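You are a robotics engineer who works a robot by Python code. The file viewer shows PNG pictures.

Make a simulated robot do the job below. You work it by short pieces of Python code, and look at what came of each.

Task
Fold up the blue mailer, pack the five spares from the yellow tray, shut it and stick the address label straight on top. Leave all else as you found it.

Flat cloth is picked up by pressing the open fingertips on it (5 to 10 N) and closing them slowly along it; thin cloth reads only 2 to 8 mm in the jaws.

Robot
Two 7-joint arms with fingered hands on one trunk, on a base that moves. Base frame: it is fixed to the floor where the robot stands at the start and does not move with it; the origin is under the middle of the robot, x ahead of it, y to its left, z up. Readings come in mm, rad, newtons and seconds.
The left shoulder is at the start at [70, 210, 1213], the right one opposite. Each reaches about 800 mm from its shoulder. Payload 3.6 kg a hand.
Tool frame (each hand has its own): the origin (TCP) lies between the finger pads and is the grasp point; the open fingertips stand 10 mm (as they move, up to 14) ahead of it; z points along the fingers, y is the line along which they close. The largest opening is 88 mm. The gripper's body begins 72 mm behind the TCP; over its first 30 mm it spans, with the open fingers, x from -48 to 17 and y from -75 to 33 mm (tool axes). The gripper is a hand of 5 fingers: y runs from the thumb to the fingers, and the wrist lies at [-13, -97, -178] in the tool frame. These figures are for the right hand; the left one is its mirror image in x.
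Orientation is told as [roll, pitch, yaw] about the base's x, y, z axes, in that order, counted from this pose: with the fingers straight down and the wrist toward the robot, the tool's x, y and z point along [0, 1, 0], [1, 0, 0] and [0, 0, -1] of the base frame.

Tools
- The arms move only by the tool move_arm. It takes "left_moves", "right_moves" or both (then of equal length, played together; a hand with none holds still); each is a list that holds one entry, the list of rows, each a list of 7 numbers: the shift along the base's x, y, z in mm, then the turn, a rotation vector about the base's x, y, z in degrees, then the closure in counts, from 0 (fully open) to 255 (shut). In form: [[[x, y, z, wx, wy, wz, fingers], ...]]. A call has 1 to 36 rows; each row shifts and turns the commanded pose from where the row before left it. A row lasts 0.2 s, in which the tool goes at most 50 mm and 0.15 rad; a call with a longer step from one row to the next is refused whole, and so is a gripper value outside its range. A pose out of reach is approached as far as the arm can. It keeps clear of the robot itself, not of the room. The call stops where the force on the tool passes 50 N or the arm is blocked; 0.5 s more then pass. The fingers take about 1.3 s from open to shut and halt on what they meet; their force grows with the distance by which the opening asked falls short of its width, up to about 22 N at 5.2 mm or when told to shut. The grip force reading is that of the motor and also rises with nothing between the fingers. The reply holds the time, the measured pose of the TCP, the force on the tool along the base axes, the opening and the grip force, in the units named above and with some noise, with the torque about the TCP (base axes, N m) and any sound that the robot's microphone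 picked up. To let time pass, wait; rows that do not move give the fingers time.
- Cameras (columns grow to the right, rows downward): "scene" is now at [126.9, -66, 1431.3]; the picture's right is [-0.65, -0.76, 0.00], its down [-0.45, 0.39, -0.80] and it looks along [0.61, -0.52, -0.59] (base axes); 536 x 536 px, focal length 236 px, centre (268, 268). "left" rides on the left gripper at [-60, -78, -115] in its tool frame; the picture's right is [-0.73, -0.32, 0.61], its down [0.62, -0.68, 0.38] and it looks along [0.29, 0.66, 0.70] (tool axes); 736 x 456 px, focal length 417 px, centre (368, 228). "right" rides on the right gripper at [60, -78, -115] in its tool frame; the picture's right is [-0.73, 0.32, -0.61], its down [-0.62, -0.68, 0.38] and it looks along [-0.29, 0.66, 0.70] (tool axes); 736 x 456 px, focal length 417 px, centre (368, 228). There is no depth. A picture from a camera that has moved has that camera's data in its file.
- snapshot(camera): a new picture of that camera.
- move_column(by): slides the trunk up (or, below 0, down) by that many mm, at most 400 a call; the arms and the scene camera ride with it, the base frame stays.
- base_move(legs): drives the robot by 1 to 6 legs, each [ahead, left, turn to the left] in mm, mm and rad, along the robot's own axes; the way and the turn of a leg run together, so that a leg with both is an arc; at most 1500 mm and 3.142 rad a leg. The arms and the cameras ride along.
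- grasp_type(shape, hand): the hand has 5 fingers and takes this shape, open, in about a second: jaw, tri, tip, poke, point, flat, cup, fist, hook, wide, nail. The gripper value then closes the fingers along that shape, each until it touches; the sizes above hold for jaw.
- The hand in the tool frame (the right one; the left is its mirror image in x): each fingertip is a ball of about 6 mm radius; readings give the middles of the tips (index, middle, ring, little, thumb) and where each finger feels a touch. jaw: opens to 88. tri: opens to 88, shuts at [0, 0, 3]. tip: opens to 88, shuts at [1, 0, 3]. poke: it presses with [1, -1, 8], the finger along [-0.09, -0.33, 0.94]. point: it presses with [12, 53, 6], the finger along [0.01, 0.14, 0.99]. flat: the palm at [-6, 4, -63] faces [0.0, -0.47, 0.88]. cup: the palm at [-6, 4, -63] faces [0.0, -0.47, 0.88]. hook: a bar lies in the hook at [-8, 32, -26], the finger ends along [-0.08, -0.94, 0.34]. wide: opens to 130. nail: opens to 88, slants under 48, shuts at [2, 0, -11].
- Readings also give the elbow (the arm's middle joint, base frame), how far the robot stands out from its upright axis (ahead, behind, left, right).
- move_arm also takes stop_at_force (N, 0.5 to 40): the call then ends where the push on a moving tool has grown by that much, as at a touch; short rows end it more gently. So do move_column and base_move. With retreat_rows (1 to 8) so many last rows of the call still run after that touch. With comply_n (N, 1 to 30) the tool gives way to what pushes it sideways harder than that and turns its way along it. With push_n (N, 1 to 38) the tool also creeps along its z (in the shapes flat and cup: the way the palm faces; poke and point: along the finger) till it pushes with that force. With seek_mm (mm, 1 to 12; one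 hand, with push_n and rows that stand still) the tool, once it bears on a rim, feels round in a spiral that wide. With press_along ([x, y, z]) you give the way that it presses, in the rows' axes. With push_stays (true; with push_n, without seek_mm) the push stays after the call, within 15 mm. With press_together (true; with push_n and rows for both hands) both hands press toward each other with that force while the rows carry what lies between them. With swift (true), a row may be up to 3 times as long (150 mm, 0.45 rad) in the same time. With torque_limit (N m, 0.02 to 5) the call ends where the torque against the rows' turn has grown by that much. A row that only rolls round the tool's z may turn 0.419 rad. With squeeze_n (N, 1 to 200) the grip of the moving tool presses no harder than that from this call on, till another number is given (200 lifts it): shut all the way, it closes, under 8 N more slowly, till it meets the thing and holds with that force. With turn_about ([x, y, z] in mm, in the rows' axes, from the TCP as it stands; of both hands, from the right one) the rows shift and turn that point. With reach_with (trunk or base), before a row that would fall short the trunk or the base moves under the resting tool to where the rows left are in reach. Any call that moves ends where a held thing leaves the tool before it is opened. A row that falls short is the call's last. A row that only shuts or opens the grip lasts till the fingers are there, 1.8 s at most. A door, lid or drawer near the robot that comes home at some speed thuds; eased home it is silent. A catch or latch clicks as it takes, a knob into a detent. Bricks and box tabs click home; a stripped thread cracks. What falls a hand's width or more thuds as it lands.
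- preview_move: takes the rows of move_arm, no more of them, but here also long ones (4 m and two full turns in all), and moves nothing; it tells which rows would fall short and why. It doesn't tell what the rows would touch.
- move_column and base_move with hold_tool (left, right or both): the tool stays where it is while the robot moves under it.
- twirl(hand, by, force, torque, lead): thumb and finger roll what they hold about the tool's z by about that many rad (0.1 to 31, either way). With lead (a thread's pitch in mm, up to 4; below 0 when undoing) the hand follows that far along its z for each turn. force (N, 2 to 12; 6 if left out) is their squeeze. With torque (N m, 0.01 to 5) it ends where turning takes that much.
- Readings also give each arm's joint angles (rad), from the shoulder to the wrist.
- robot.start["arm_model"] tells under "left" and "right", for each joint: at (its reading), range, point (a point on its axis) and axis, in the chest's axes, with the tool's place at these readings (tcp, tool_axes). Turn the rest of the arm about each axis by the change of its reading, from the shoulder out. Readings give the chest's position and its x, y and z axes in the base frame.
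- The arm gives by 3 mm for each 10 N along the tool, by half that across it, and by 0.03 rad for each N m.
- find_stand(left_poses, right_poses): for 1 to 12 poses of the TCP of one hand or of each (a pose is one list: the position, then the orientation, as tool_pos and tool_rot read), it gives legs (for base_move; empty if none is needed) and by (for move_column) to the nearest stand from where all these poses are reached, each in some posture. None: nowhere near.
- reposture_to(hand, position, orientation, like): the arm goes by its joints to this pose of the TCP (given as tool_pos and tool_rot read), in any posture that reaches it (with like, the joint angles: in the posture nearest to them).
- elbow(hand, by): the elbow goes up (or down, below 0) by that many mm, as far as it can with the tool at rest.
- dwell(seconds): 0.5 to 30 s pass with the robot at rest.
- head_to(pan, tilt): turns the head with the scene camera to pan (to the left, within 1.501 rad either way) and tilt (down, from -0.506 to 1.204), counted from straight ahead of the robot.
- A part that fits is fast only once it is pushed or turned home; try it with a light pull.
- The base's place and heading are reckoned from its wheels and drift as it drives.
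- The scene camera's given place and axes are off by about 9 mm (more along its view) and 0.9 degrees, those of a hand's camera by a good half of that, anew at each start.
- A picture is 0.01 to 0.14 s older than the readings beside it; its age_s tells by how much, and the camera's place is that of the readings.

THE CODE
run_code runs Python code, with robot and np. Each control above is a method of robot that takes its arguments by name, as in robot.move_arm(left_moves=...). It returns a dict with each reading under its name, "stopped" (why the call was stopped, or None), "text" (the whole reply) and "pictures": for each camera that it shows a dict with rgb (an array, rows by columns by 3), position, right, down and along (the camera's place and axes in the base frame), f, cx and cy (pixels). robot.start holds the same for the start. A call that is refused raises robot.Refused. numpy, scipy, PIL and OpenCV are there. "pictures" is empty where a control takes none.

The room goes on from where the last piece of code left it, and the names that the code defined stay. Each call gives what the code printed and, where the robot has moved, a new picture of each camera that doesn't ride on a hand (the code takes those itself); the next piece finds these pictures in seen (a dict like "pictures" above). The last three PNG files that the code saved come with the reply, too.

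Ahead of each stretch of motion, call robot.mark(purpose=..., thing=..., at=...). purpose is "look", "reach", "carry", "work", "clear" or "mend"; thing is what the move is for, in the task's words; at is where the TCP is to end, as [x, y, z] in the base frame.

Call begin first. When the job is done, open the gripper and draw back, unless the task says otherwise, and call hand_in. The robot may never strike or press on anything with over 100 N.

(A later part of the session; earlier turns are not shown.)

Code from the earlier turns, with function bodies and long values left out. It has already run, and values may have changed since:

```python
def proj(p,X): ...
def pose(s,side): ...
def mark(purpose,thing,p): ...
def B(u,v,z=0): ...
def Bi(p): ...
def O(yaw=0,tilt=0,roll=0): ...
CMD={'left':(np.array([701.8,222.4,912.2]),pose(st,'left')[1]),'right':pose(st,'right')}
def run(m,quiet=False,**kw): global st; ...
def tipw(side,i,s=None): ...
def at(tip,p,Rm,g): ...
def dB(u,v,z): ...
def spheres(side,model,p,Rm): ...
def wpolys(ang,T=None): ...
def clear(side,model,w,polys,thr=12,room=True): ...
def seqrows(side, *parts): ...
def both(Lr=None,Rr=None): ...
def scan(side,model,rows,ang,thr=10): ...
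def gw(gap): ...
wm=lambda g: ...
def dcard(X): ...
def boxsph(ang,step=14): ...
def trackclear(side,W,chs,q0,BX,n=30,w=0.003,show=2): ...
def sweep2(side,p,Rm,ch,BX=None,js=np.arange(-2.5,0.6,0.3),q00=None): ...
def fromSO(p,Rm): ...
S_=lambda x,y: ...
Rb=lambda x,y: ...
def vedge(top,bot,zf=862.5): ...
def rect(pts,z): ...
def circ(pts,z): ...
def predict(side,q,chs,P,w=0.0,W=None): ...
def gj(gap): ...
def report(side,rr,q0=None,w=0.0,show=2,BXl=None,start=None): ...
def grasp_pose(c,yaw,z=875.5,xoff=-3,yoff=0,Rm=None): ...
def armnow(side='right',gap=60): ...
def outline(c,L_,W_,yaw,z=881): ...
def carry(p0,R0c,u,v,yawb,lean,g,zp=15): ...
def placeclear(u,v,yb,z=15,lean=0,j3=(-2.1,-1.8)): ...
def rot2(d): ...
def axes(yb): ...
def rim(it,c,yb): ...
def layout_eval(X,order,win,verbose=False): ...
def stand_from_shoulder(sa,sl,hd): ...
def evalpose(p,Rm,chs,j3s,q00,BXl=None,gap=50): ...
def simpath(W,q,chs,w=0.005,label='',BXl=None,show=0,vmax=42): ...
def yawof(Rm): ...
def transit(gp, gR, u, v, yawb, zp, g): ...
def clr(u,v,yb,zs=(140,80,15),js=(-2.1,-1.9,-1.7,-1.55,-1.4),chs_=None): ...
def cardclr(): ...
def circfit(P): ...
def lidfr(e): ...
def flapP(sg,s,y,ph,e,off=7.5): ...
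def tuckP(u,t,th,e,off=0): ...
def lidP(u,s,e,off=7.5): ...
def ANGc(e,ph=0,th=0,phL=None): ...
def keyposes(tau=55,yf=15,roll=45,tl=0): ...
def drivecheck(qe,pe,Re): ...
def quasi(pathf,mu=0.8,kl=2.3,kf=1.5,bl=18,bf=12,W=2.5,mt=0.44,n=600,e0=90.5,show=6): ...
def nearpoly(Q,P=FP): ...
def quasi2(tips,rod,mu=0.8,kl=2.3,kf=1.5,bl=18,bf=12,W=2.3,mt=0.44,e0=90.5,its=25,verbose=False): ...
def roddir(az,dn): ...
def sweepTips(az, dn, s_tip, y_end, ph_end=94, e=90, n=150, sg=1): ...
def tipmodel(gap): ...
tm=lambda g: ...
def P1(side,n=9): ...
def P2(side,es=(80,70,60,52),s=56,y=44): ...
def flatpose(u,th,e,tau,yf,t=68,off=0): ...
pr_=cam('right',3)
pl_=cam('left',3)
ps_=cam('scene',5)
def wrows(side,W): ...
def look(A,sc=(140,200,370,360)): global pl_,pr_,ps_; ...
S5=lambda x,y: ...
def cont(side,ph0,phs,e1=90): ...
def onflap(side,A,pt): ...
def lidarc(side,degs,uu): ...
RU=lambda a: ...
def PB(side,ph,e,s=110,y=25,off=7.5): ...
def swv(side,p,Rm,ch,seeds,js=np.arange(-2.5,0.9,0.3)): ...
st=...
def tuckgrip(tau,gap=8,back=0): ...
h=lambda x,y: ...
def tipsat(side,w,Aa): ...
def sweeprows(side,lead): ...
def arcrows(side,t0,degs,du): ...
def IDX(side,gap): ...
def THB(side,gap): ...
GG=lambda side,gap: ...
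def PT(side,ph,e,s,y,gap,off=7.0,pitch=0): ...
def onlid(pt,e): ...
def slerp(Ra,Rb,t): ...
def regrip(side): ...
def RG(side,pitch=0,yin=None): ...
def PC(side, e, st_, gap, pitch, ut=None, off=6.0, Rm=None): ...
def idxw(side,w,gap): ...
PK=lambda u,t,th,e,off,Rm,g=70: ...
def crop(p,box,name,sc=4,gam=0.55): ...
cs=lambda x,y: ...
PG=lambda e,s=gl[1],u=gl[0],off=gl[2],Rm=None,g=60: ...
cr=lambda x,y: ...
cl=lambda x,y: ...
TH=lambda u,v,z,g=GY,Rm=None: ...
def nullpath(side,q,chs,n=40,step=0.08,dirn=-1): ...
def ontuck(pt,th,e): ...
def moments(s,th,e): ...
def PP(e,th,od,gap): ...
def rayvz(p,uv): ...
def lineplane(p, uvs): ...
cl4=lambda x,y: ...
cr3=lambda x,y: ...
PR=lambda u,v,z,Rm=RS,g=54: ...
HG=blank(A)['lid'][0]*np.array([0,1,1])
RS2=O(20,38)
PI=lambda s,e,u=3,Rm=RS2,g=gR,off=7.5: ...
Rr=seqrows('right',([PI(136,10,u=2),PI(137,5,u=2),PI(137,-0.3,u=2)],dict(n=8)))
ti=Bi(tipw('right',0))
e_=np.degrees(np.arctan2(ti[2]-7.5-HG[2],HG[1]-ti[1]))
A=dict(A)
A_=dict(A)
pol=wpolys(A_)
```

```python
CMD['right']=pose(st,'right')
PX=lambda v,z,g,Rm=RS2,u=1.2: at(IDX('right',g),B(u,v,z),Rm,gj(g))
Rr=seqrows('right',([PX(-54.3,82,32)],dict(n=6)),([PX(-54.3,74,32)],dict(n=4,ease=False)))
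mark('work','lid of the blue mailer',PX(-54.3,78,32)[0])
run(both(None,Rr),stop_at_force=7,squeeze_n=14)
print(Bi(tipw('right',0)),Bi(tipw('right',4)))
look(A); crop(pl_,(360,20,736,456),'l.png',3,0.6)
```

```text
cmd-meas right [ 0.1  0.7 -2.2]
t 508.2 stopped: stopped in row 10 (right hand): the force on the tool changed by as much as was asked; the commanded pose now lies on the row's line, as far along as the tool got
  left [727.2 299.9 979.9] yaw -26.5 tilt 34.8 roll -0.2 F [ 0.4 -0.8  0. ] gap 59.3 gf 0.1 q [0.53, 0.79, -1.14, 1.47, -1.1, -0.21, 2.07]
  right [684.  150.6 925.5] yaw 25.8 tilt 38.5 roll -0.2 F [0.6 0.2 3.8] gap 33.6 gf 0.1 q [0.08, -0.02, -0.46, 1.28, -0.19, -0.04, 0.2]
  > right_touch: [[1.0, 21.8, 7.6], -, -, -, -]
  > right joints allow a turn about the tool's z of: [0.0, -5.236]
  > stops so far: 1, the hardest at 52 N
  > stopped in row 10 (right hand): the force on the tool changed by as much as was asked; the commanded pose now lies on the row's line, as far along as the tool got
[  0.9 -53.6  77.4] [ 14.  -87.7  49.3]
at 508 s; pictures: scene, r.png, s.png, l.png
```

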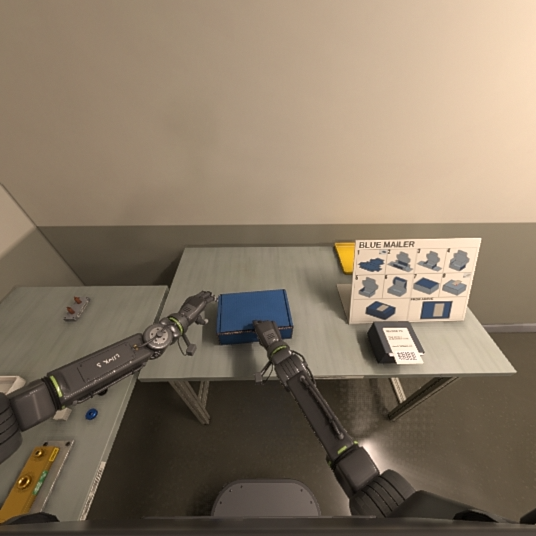

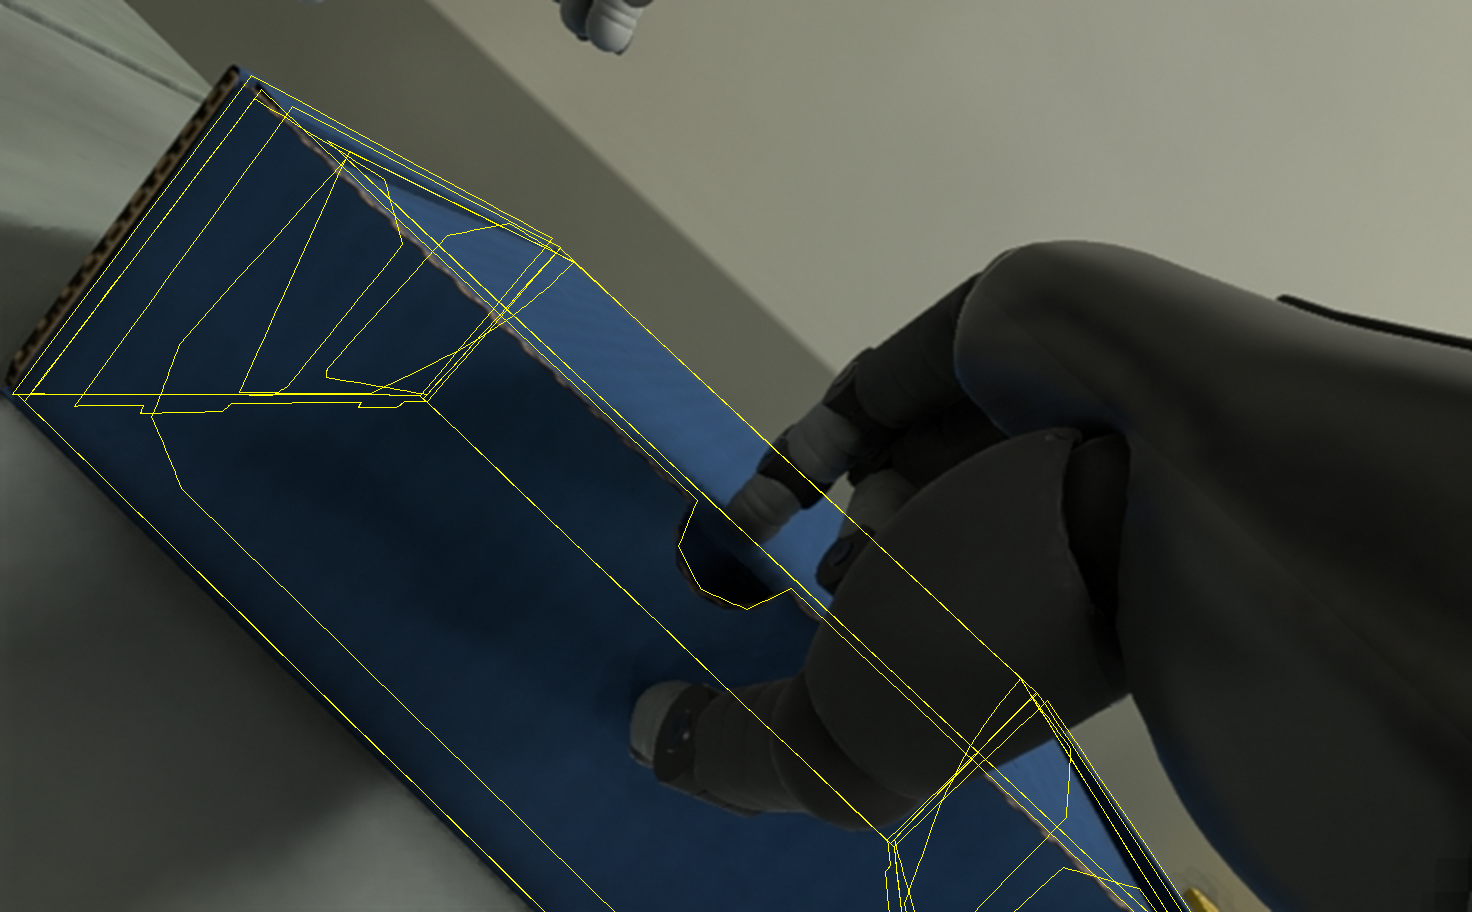

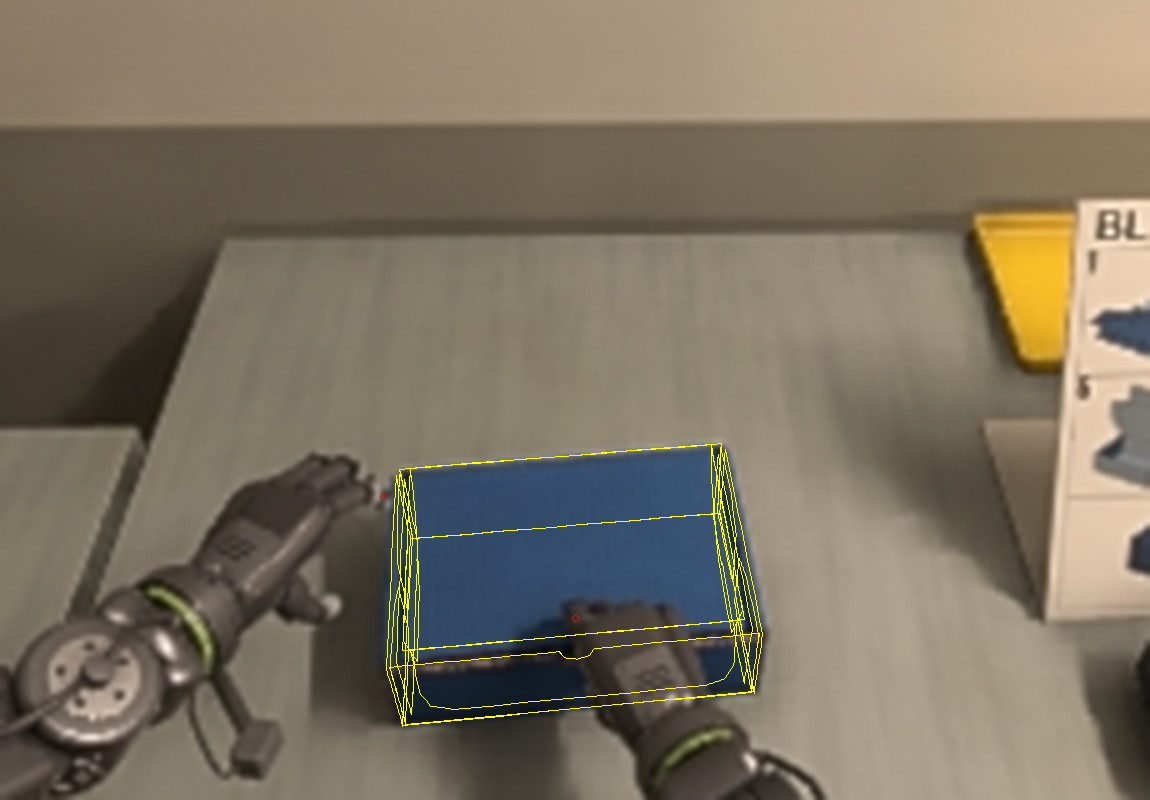

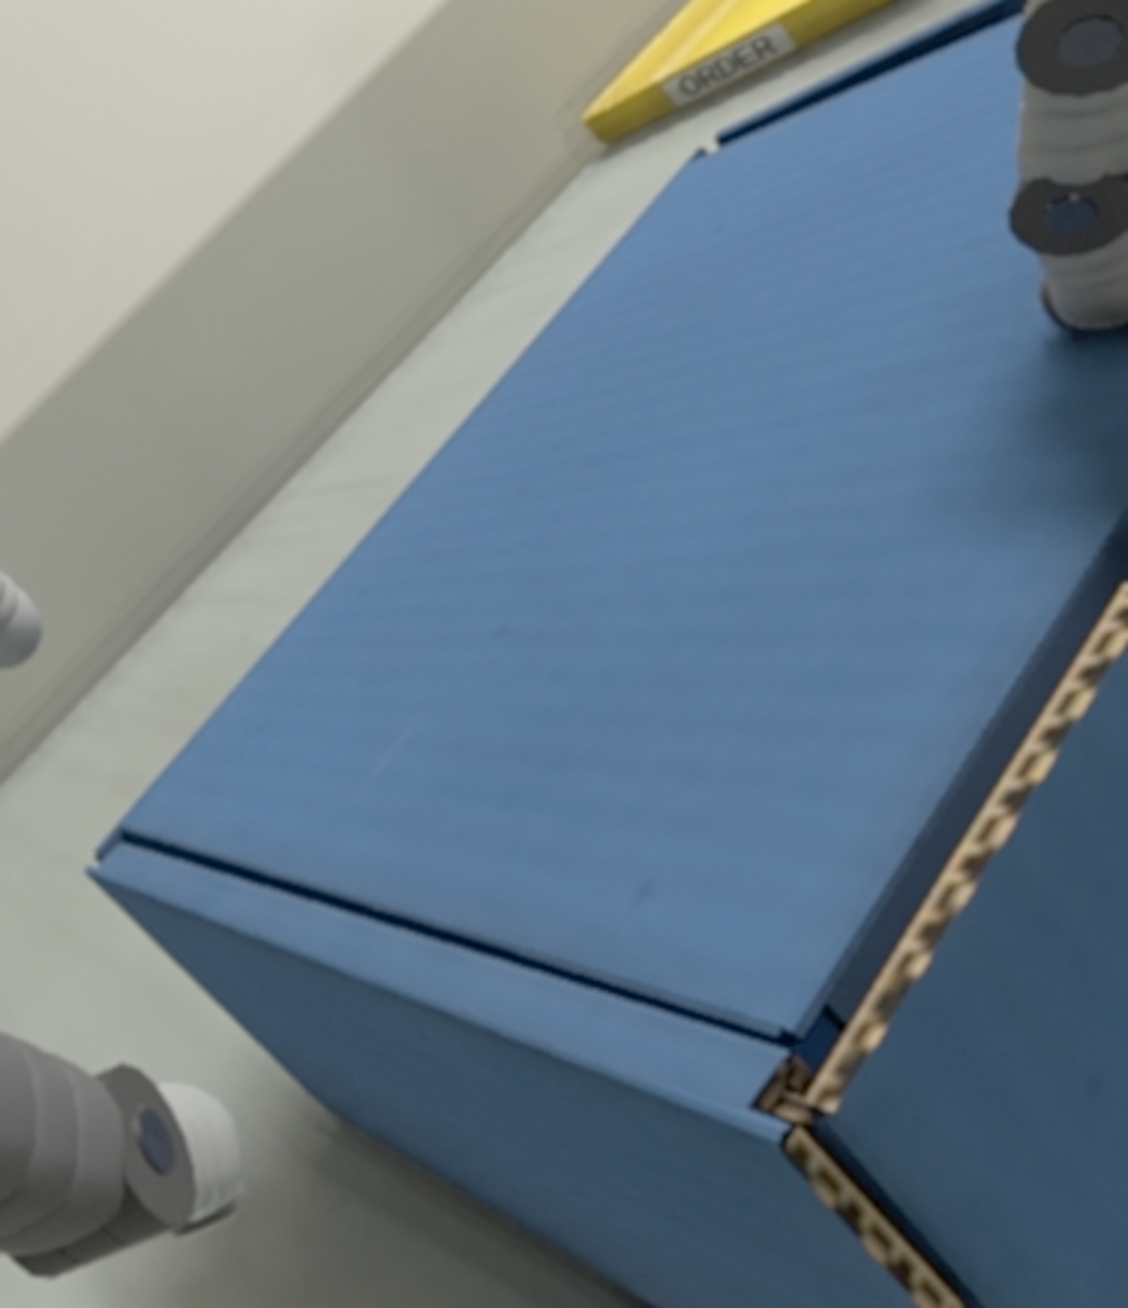

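```python
print(st['right_fingertips'],st['right_touch'])
A_=dict(A); A_['lid']=180+2.2-A['back']; pol=wpolys(A_)
def pinchpose(vi,zi,vt,yaw,tilt,u=1.0):
    Rm=O(yaw,tilt)
    for g in np.arange(60,5,-0.25):
        w=at(IDX('right',g),B(u,vi,zi),Rm,gj(g)); th=Bi(w[0]+Rm@THB('right',g))
        if th[1]>vt: break
    return w,g,th
for a_ in [(-53.6,76,-85,20,44),(-53.6,76,-85,20,48),(-53.6,76,-85,10,48),(-62,76,-83,20,52),(-62,76,-83,10,55),(-62,76,-83,20,56)]:
    w,g,th=pinchpose(*a_); print(a_,g,np.round(th),[c for c in clear('right',tm(w[2]),w,pol,9) if c[1] not in('tip1','th')][:4])
crop(pr_,(300,150,500,350),'c.png',5,0.4)
for n,c,r in spheres('right',tipmodel(33.6),*pose(st,'right'))[:9]: print(n,np.round((proj(pr_,c)-[300,150])*5),np.round(Bi(c)))
```

```text
[[0.3, 22.5, 2.7], [-6.2, -3.7, -39.0], [-21.0, -5.5, -47.5], [-29.9, -7.0, -52.1], [-0.2, -23.6, 1.9]] [[1.0, 21.8, 7.6], None, None, None, None]
(-53.6, 76, -85, 20, 44) 34.75 [ 12. -85.  44.] [(2, 'c2b', 'front'), (7, 'c3b', 'front')]
(-53.6, 76, -85, 20, 48) 38.25 [ 12. -85.  39.] [(-1, 'c2b', 'front'), (4, 'c3b', 'front')]
(-53.6, 76, -85, 10, 48) 36.25 [  6. -85.  40.] [(1, 'c2b', 'front'), (6, 'c3b', 'front')]
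(-62, 76, -83, 20, 52) 24.75 [  8. -83.  47.] [(4, 'c2b', 'front'), (8, 'c3b', 'front')]
(-62, 76, -83, 10, 55) 25.75 [  4. -83.  45.] [(5, 'c2b', 'front')]
(-62, 76, -83, 20, 56) 28.25 [  8. -83.  43.] [(3, 'c2b', 'front'), (7, 'c3b', 'front')]
tip1 [418. 555.] [  1. -53.  78.]
dip1 [565. 408.] [  1. -60.  95.]
pip1 [788. 181.] [  1. -69. 117.]
c2 [831. 377.] [ 14. -62. 110.]
c2b [677. 646.] [ 17. -74.  89.]
c3 [1007.  499.] [ 29. -62. 112.]
c3b [900. 755.] [ 33. -76.  94.]
c4 [1229.  639.] [ 44. -70. 115.]
th [ 218. 1077.] [ 14. -87.  50.]
at 508 s; pictures: c.png
```

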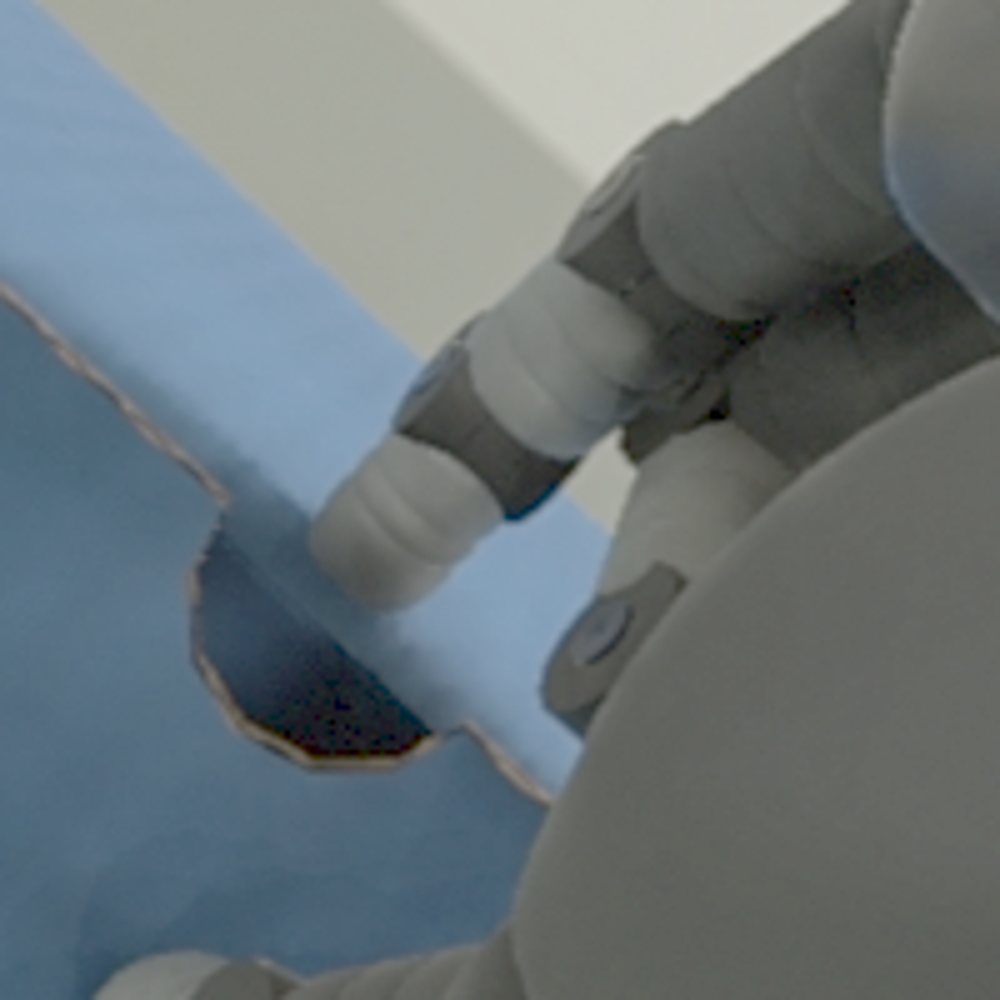

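```python
print(st['left_fingertips'])
A=dict(A_); pol=wpolys(A)
CMD['left']=pose(st,'left')
for ui,yaw,tilt,g,roll in [(-35,-55,10,120,0),(-50,-45,10,120,0),(-60,-40,15,115,0),(-70,-35,15,110,0),(-50,-45,15,120,0),(-80,-30,20,110,0)]:
    Rm=O(yaw,tilt,roll); w=at(IDX('left',g),B(ui,93,67),Rm,gw(g)); wu=(w[0]+dB(0,6,35),Rm,gw(g))
    rr=seqrows('left',([wu,w],{}))
    print('---',ui,yaw,tilt,g,'thumb',np.round(Bi(w[0]+Rm@THB('left',g))),clear('left',wm(w[2]),w,pol,9)[:5])
    q,_=report('left',rr,show=100)
```

```text
[[-4.9, 36.6, 3.1], [9.1, 34.5, 4.0], [22.9, 36.0, 0.0], [36.4, 37.0, -11.1], [0.0, -37.7, 2.1]]
--- -35 -55 10 120 thumb [-145.   22.   44.] [(4, 'dip1', 'back'), (4, 'dip1', 'lid'), (4, 'tip1', 'back'), (6, 'tip1', 'lid')]
5 [805. 263. 918.] [ 1.   0.1 -1.4  0.1 -0.7  0.7  1.6] e4 m0.11 elb [ 482.  346. 1234.] card 394(14) lid-arm 49 hand -1(1) wall 319
min card, box-arm, box-hand, wall [394.  49.  -1. 314.]
--- -50 -45 10 120 thumb [-146.    4.   44.] [(4, 'dip1', 'back'), (4, 'dip1', 'lid'), (4, 'tip1', 'back'), (6, 'tip1', 'lid')]
5 [794. 270. 918.] [ 1.1  0.4 -1.9  0.7 -0.5  0.2  1.9] e0 m0.67 elb [ 479.  423. 1252.] card 406(15) lid-arm 44 hand 0(1) wall 328
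min card, box-arm, box-hand, wall [406.  44.   0. 324.]
--- -60 -40 15 115 thumb [-144.    1.   34.] [(3, 'dip1', 'back'), (3, 'dip1', 'lid'), (4, 'tip1', 'back'), (6, 'tip1', 'lid')]
4 [792. 274. 913.] [ 1.   0.4 -1.7  0.8 -0.6  0.1  1.9] e0 m0.76 elb [ 461.  439. 1233.] card 415(14) lid-arm 37 hand 0(4) wall 334
min card, box-arm, box-hand, wall [415.  37.  -1. 330.]
--- -70 -35 15 110 thumb [-142.   -2.   36.] [(3, 'dip1', 'back'), (3, 'dip1', 'lid'), (4, 'tip1', 'back'), (6, 'tip1', 'lid'), (9, 'dip2', 'back')]
4 [790. 278. 914.] [ 1.   0.5 -1.8  0.9 -0.4 -0.   1.9] e0 m0.76 elb [ 464.  447. 1243.] card 423(14) lid-arm 34 hand -2(4) wall 338
min card, box-arm, box-hand, wall [423.  35.  -2. 334.]
--- -50 -45 15 120 thumb [-145.    5.   33.] [(3, 'dip1', 'back'), (3, 'dip1', 'lid'), (4, 'tip1', 'back'), (6, 'tip1', 'lid')]
4 [795. 270. 913.] [ 0.9  0.4 -1.5  0.7 -0.7  0.3  1.8] e0 m0.64 elb [ 459.  424. 1223.] card 407(14) lid-arm 39 hand 0(4) wall 329
min card, box-arm, box-hand, wall [407.  40.  -1. 325.]
--- -80 -30 20 110 thumb [-142.   -5.   25.] [(2, 'dip1', 'back'), (2, 'dip1', 'lid'), (4, 'tip1', 'back'), (6, 'tip1', 'lid'), (7, 'dip2', 'back')]
3 [788. 283. 909.] [ 0.9  0.5 -1.5  0.9 -0.6 -0.1  1.9] e0 m0.89 elb [ 440.  455. 1216.] card 431(14) lid-arm 29 hand -4(4) wall 344
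min card, box-arm, box-hand, wall [432.  30.  -5. 339.]
at 508 s; pictures: none, as the robot has not moved
```

```python
RH=O(-45,10); gH=120
LH=lambda v,z,u=-48: at(IDX('left',gH),B(u,v,z),RH,gw(gH))
Lr=seqrows('left',([LH(97,104,-56),LH(97,67)],dict(vmax=36)))
scan('left',wm,Lr,A,thr=8)
mark('reach','back wall of the blue mailer',LH(97,67)[0])
run(both(Lr,None))
print(Bi(tipw('left',0)),Bi(tipw('left',4)))
look(A)
```

```text
l 5 [-99.  54.  58.] [(7, 'dip1', 'back'), (7, 'dip1', 'lid'), (8, 'tip1', 'back')]
  cmd-meas left [ 0.1 -0.1  1.2]
t 510.2 stopped: None
  left [798.4 268.7 917.3] yaw -39.7 tilt 10.0 roll -0.1 F [0.2 0.4 0.3] gap 120.0 gf 0.1 q [1.06, 0.36, -1.82, 0.67, -0.51, 0.27, 1.9]
  right [684.3 151.3 926. ] yaw 25.7 tilt 38.4 roll 0.1 F [0.7 0.5 4.6] gap 33.0 gf 0.1 q [0.08, -0.02, -0.46, 1.28, -0.19, -0.05, 0.21]
  > right_touch: [[0.8, 21.8, 7.4], -, -, -, -]
  > left joints allow a turn about the tool's z of: [0.175, -1.745]
  > stops so far: 1, the hardest at 52 N
[-50.   95.1  76.8] [-146.8    7.5   53.8]
at 510 s; pictures: scene, r.png, l.png, s.png
```

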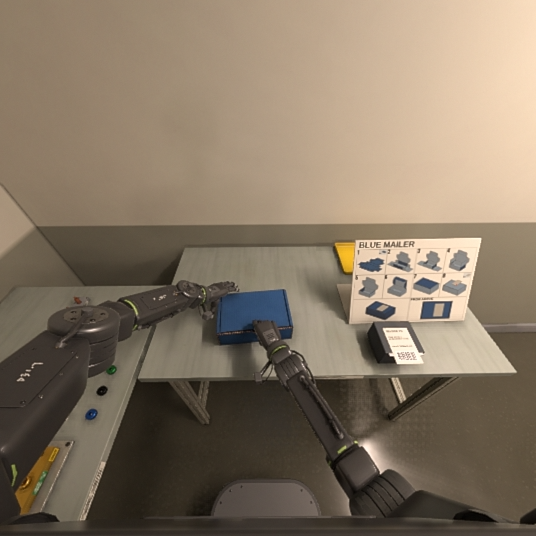

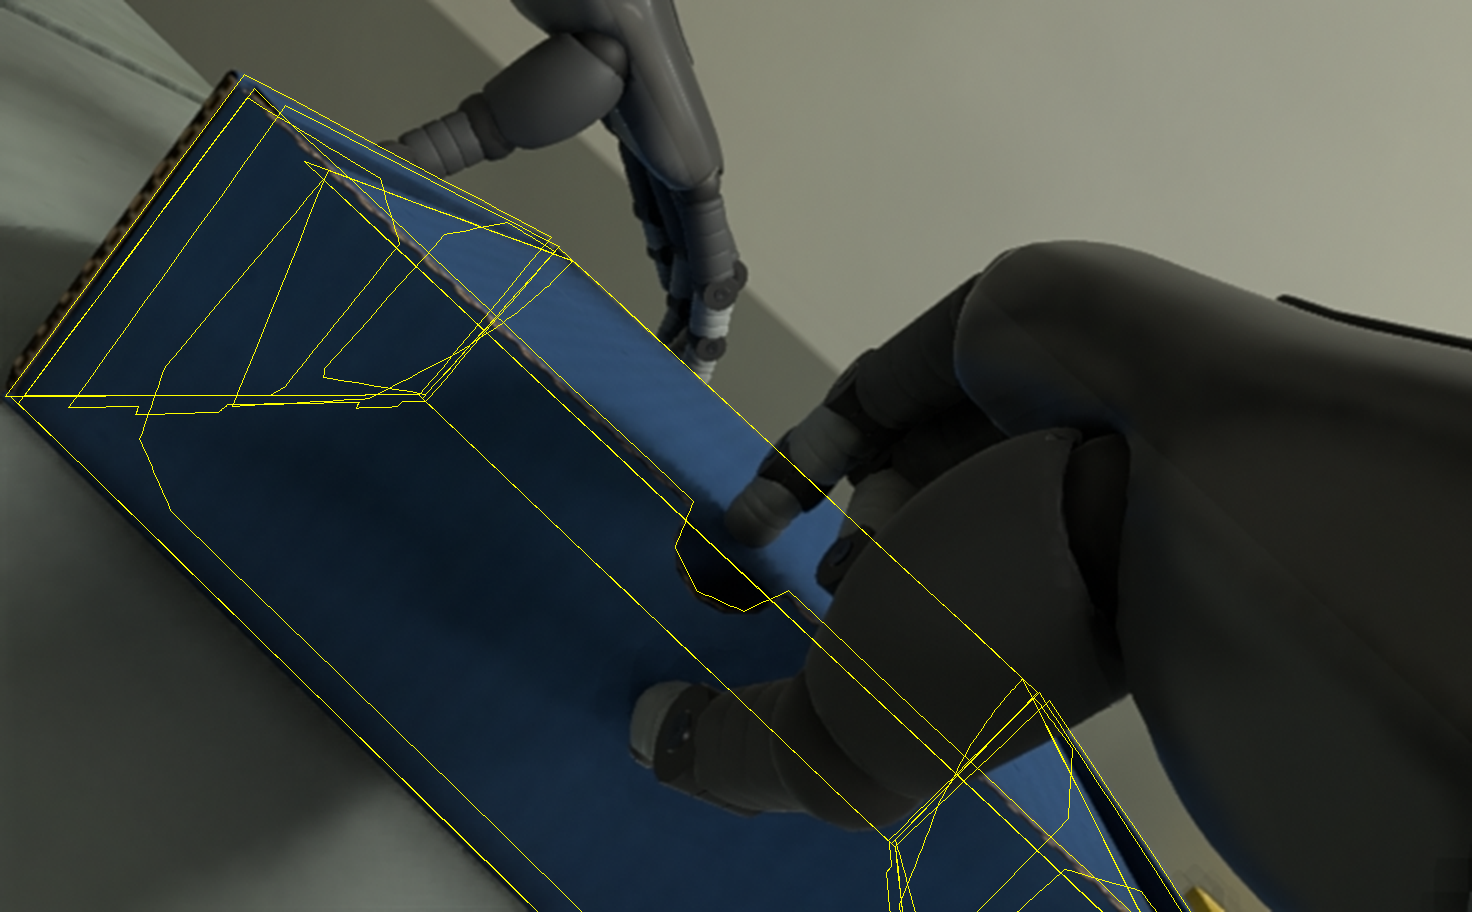

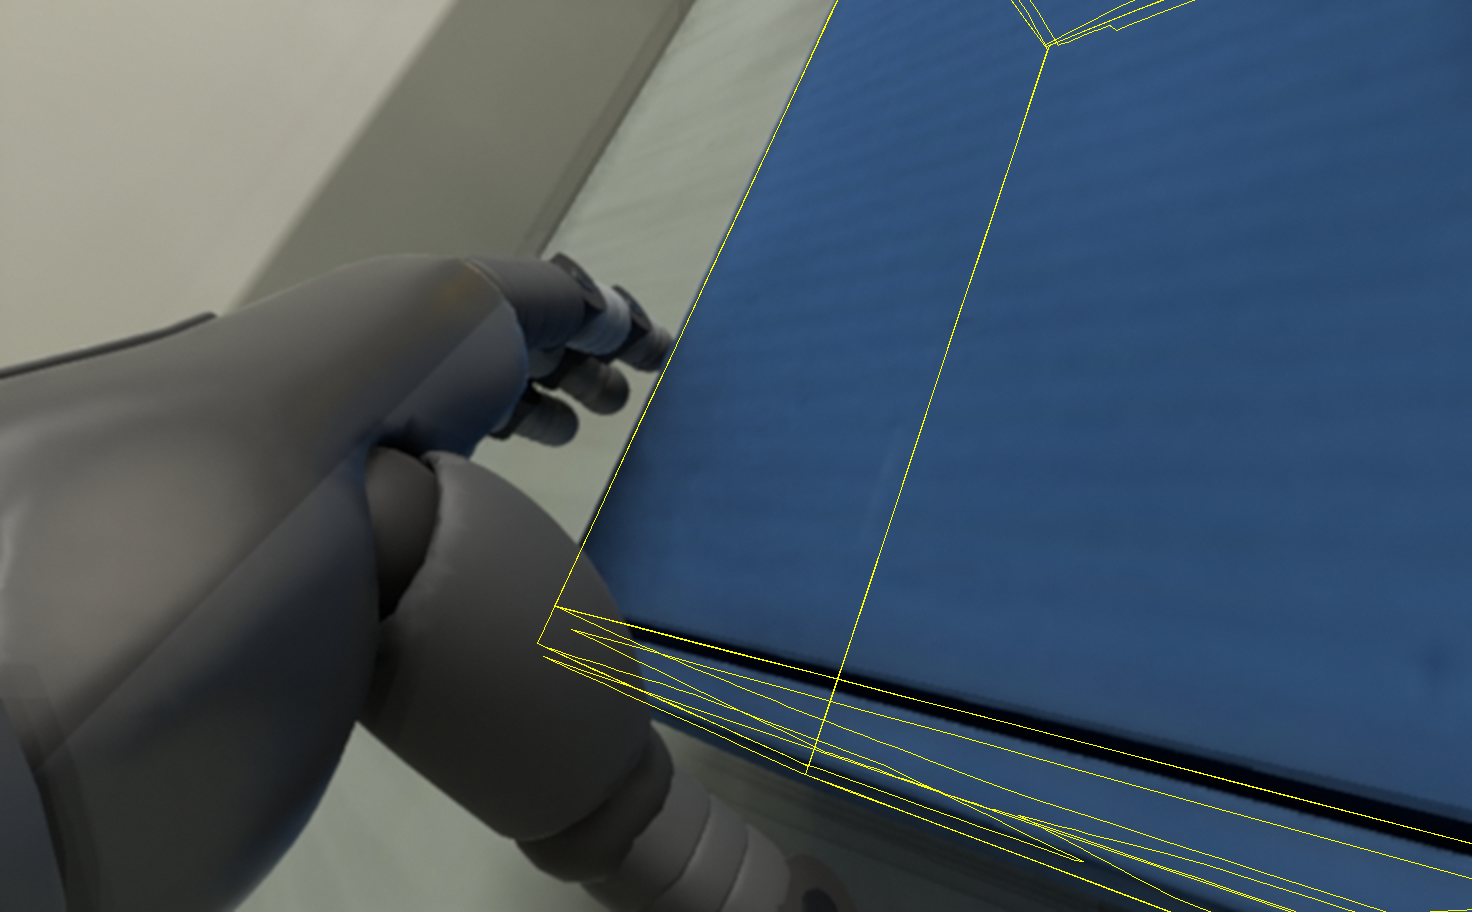

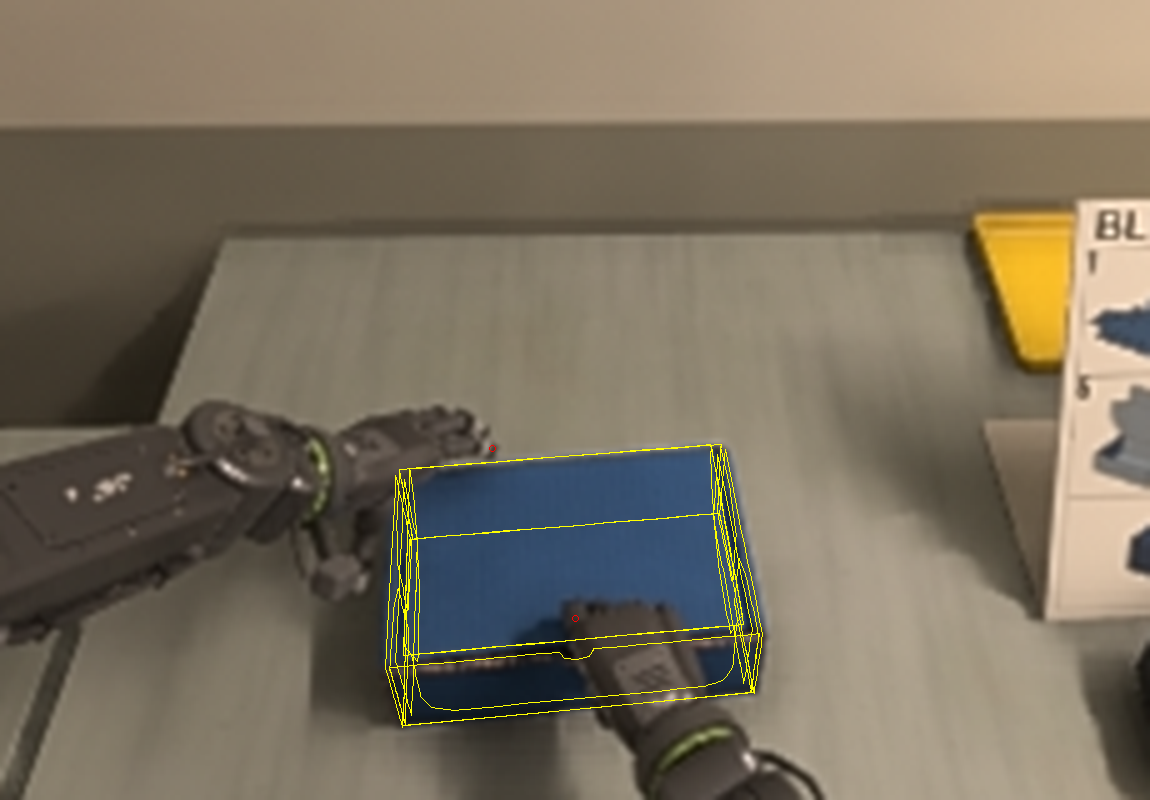

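```python
CMD['left']=pose(st,'left'); pL,RL=CMD['left']
Lr=seqrows('left',([(pL+dB(0,-1,-11),RL,gw(gH))],dict(n=2,ease=False)),([(pL+dB(0,-23,-11),RL,gw(gH))],dict(n=7,ease=False)))
mark('work','back wall of the blue mailer',pL+dB(0,-20,-11))
run(both(Lr,None),stop_at_force=9)
print(Bi(tipw('left',0)),Bi(tipw('left',4)),Bi(tipw('right',0)),Bi(tipw('right',4)))
look(A)
```

```text
cmd-meas left [-5.8 -4.1 -3. ]
t 512.9 stopped: stopped in row 9 (left hand): the force on the tool changed by as much as was asked; the commanded pose now lies on the row's line, as far along as the tool got
  left [781.3 270.6 909.3] yaw -38.3 tilt 10.4 roll -0.5 F [5.  3.5 3.7] gap 119.9 gf 0.0 q [1.06, 0.42, -1.85, 0.8, -0.51, 0.18, 1.92]
  right [682.4 152.7 928. ] yaw 25.6 tilt 38.4 roll 0.1 F [-2.7 -1.4  2.1] gap 32.9 gf 0.2 q [0.07, -0.02, -0.46, 1.3, -0.19, -0.05, 0.21]
  > left_touch: [[-8.3, 60.3, -17.2], -, -, -, -]
  > right_touch: [[0.4, 18.4, 6.9], -, -, -, [-3.1, -19.9, 4.7]]
  > left joints allow a turn about the tool's z of: [0.349, -1.92]
  > stops so far: 1, the hardest at 52 N
  > stopped in row 9 (left hand): the force on the tool changed by as much as was asked; the commanded pose now lies on the row's line, as far along as the tool got
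[-54.4  77.1  68.7] [-149.3  -10.5   45.4] [ -0.6 -55.9  79.3] [ 12.1 -88.8  51.3]
at 513 s; pictures: scene, r.png, l.png, s.png
```

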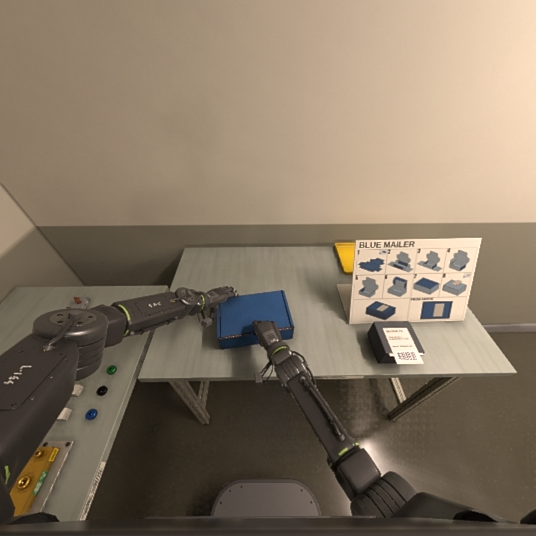

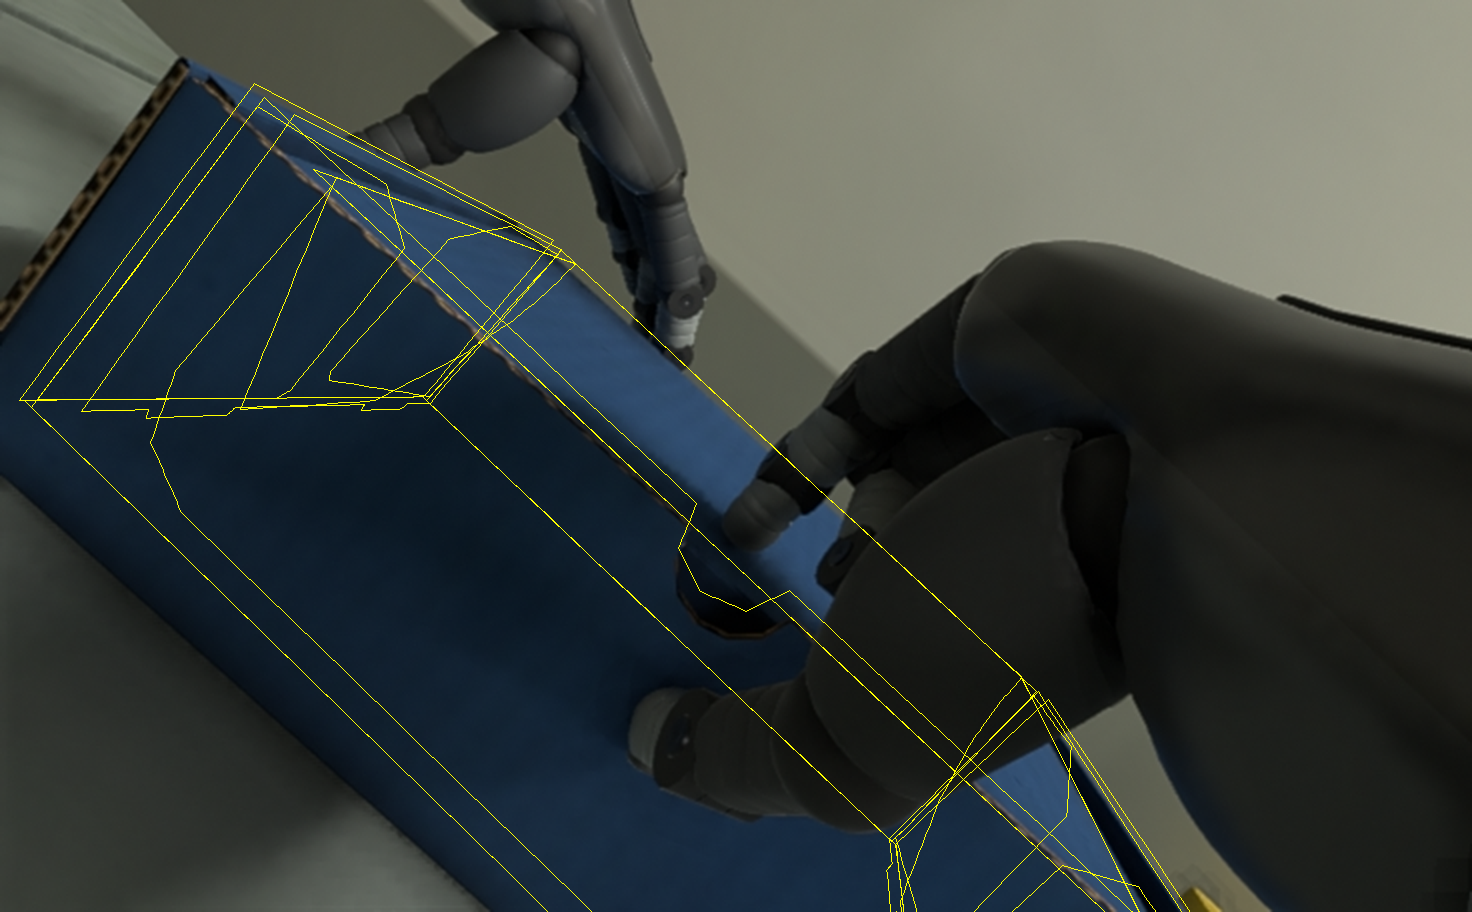

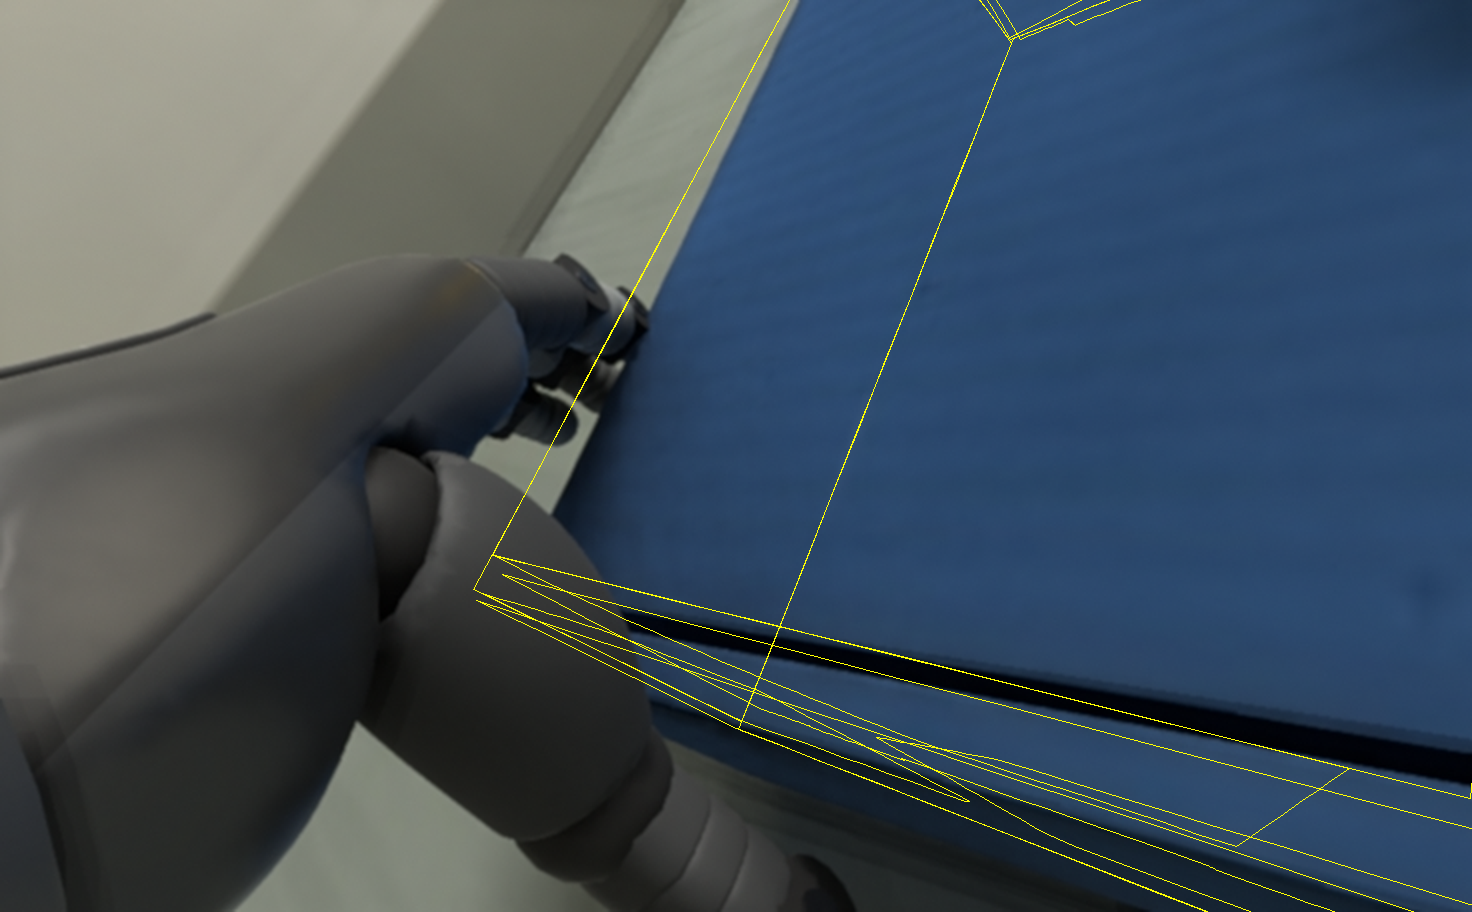

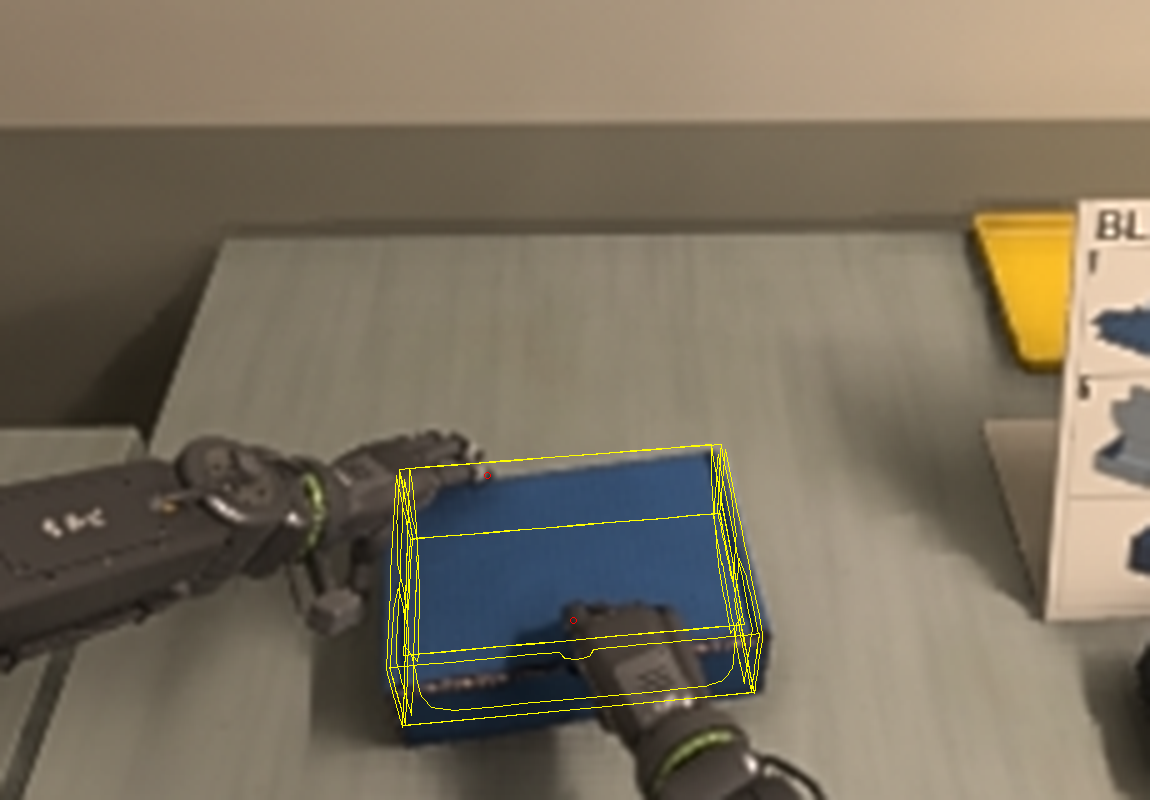

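```python
crop(ps_,(205,280,305,355),'b.png',12,0.7)
crop(pr_,(0,0,400,340),'c.png',3,0.5)
crop(pr_,(450,330,650,456),'a.png',6,0.5)
```

```text
at 513 s; pictures: b.png, c.png, a.png
```

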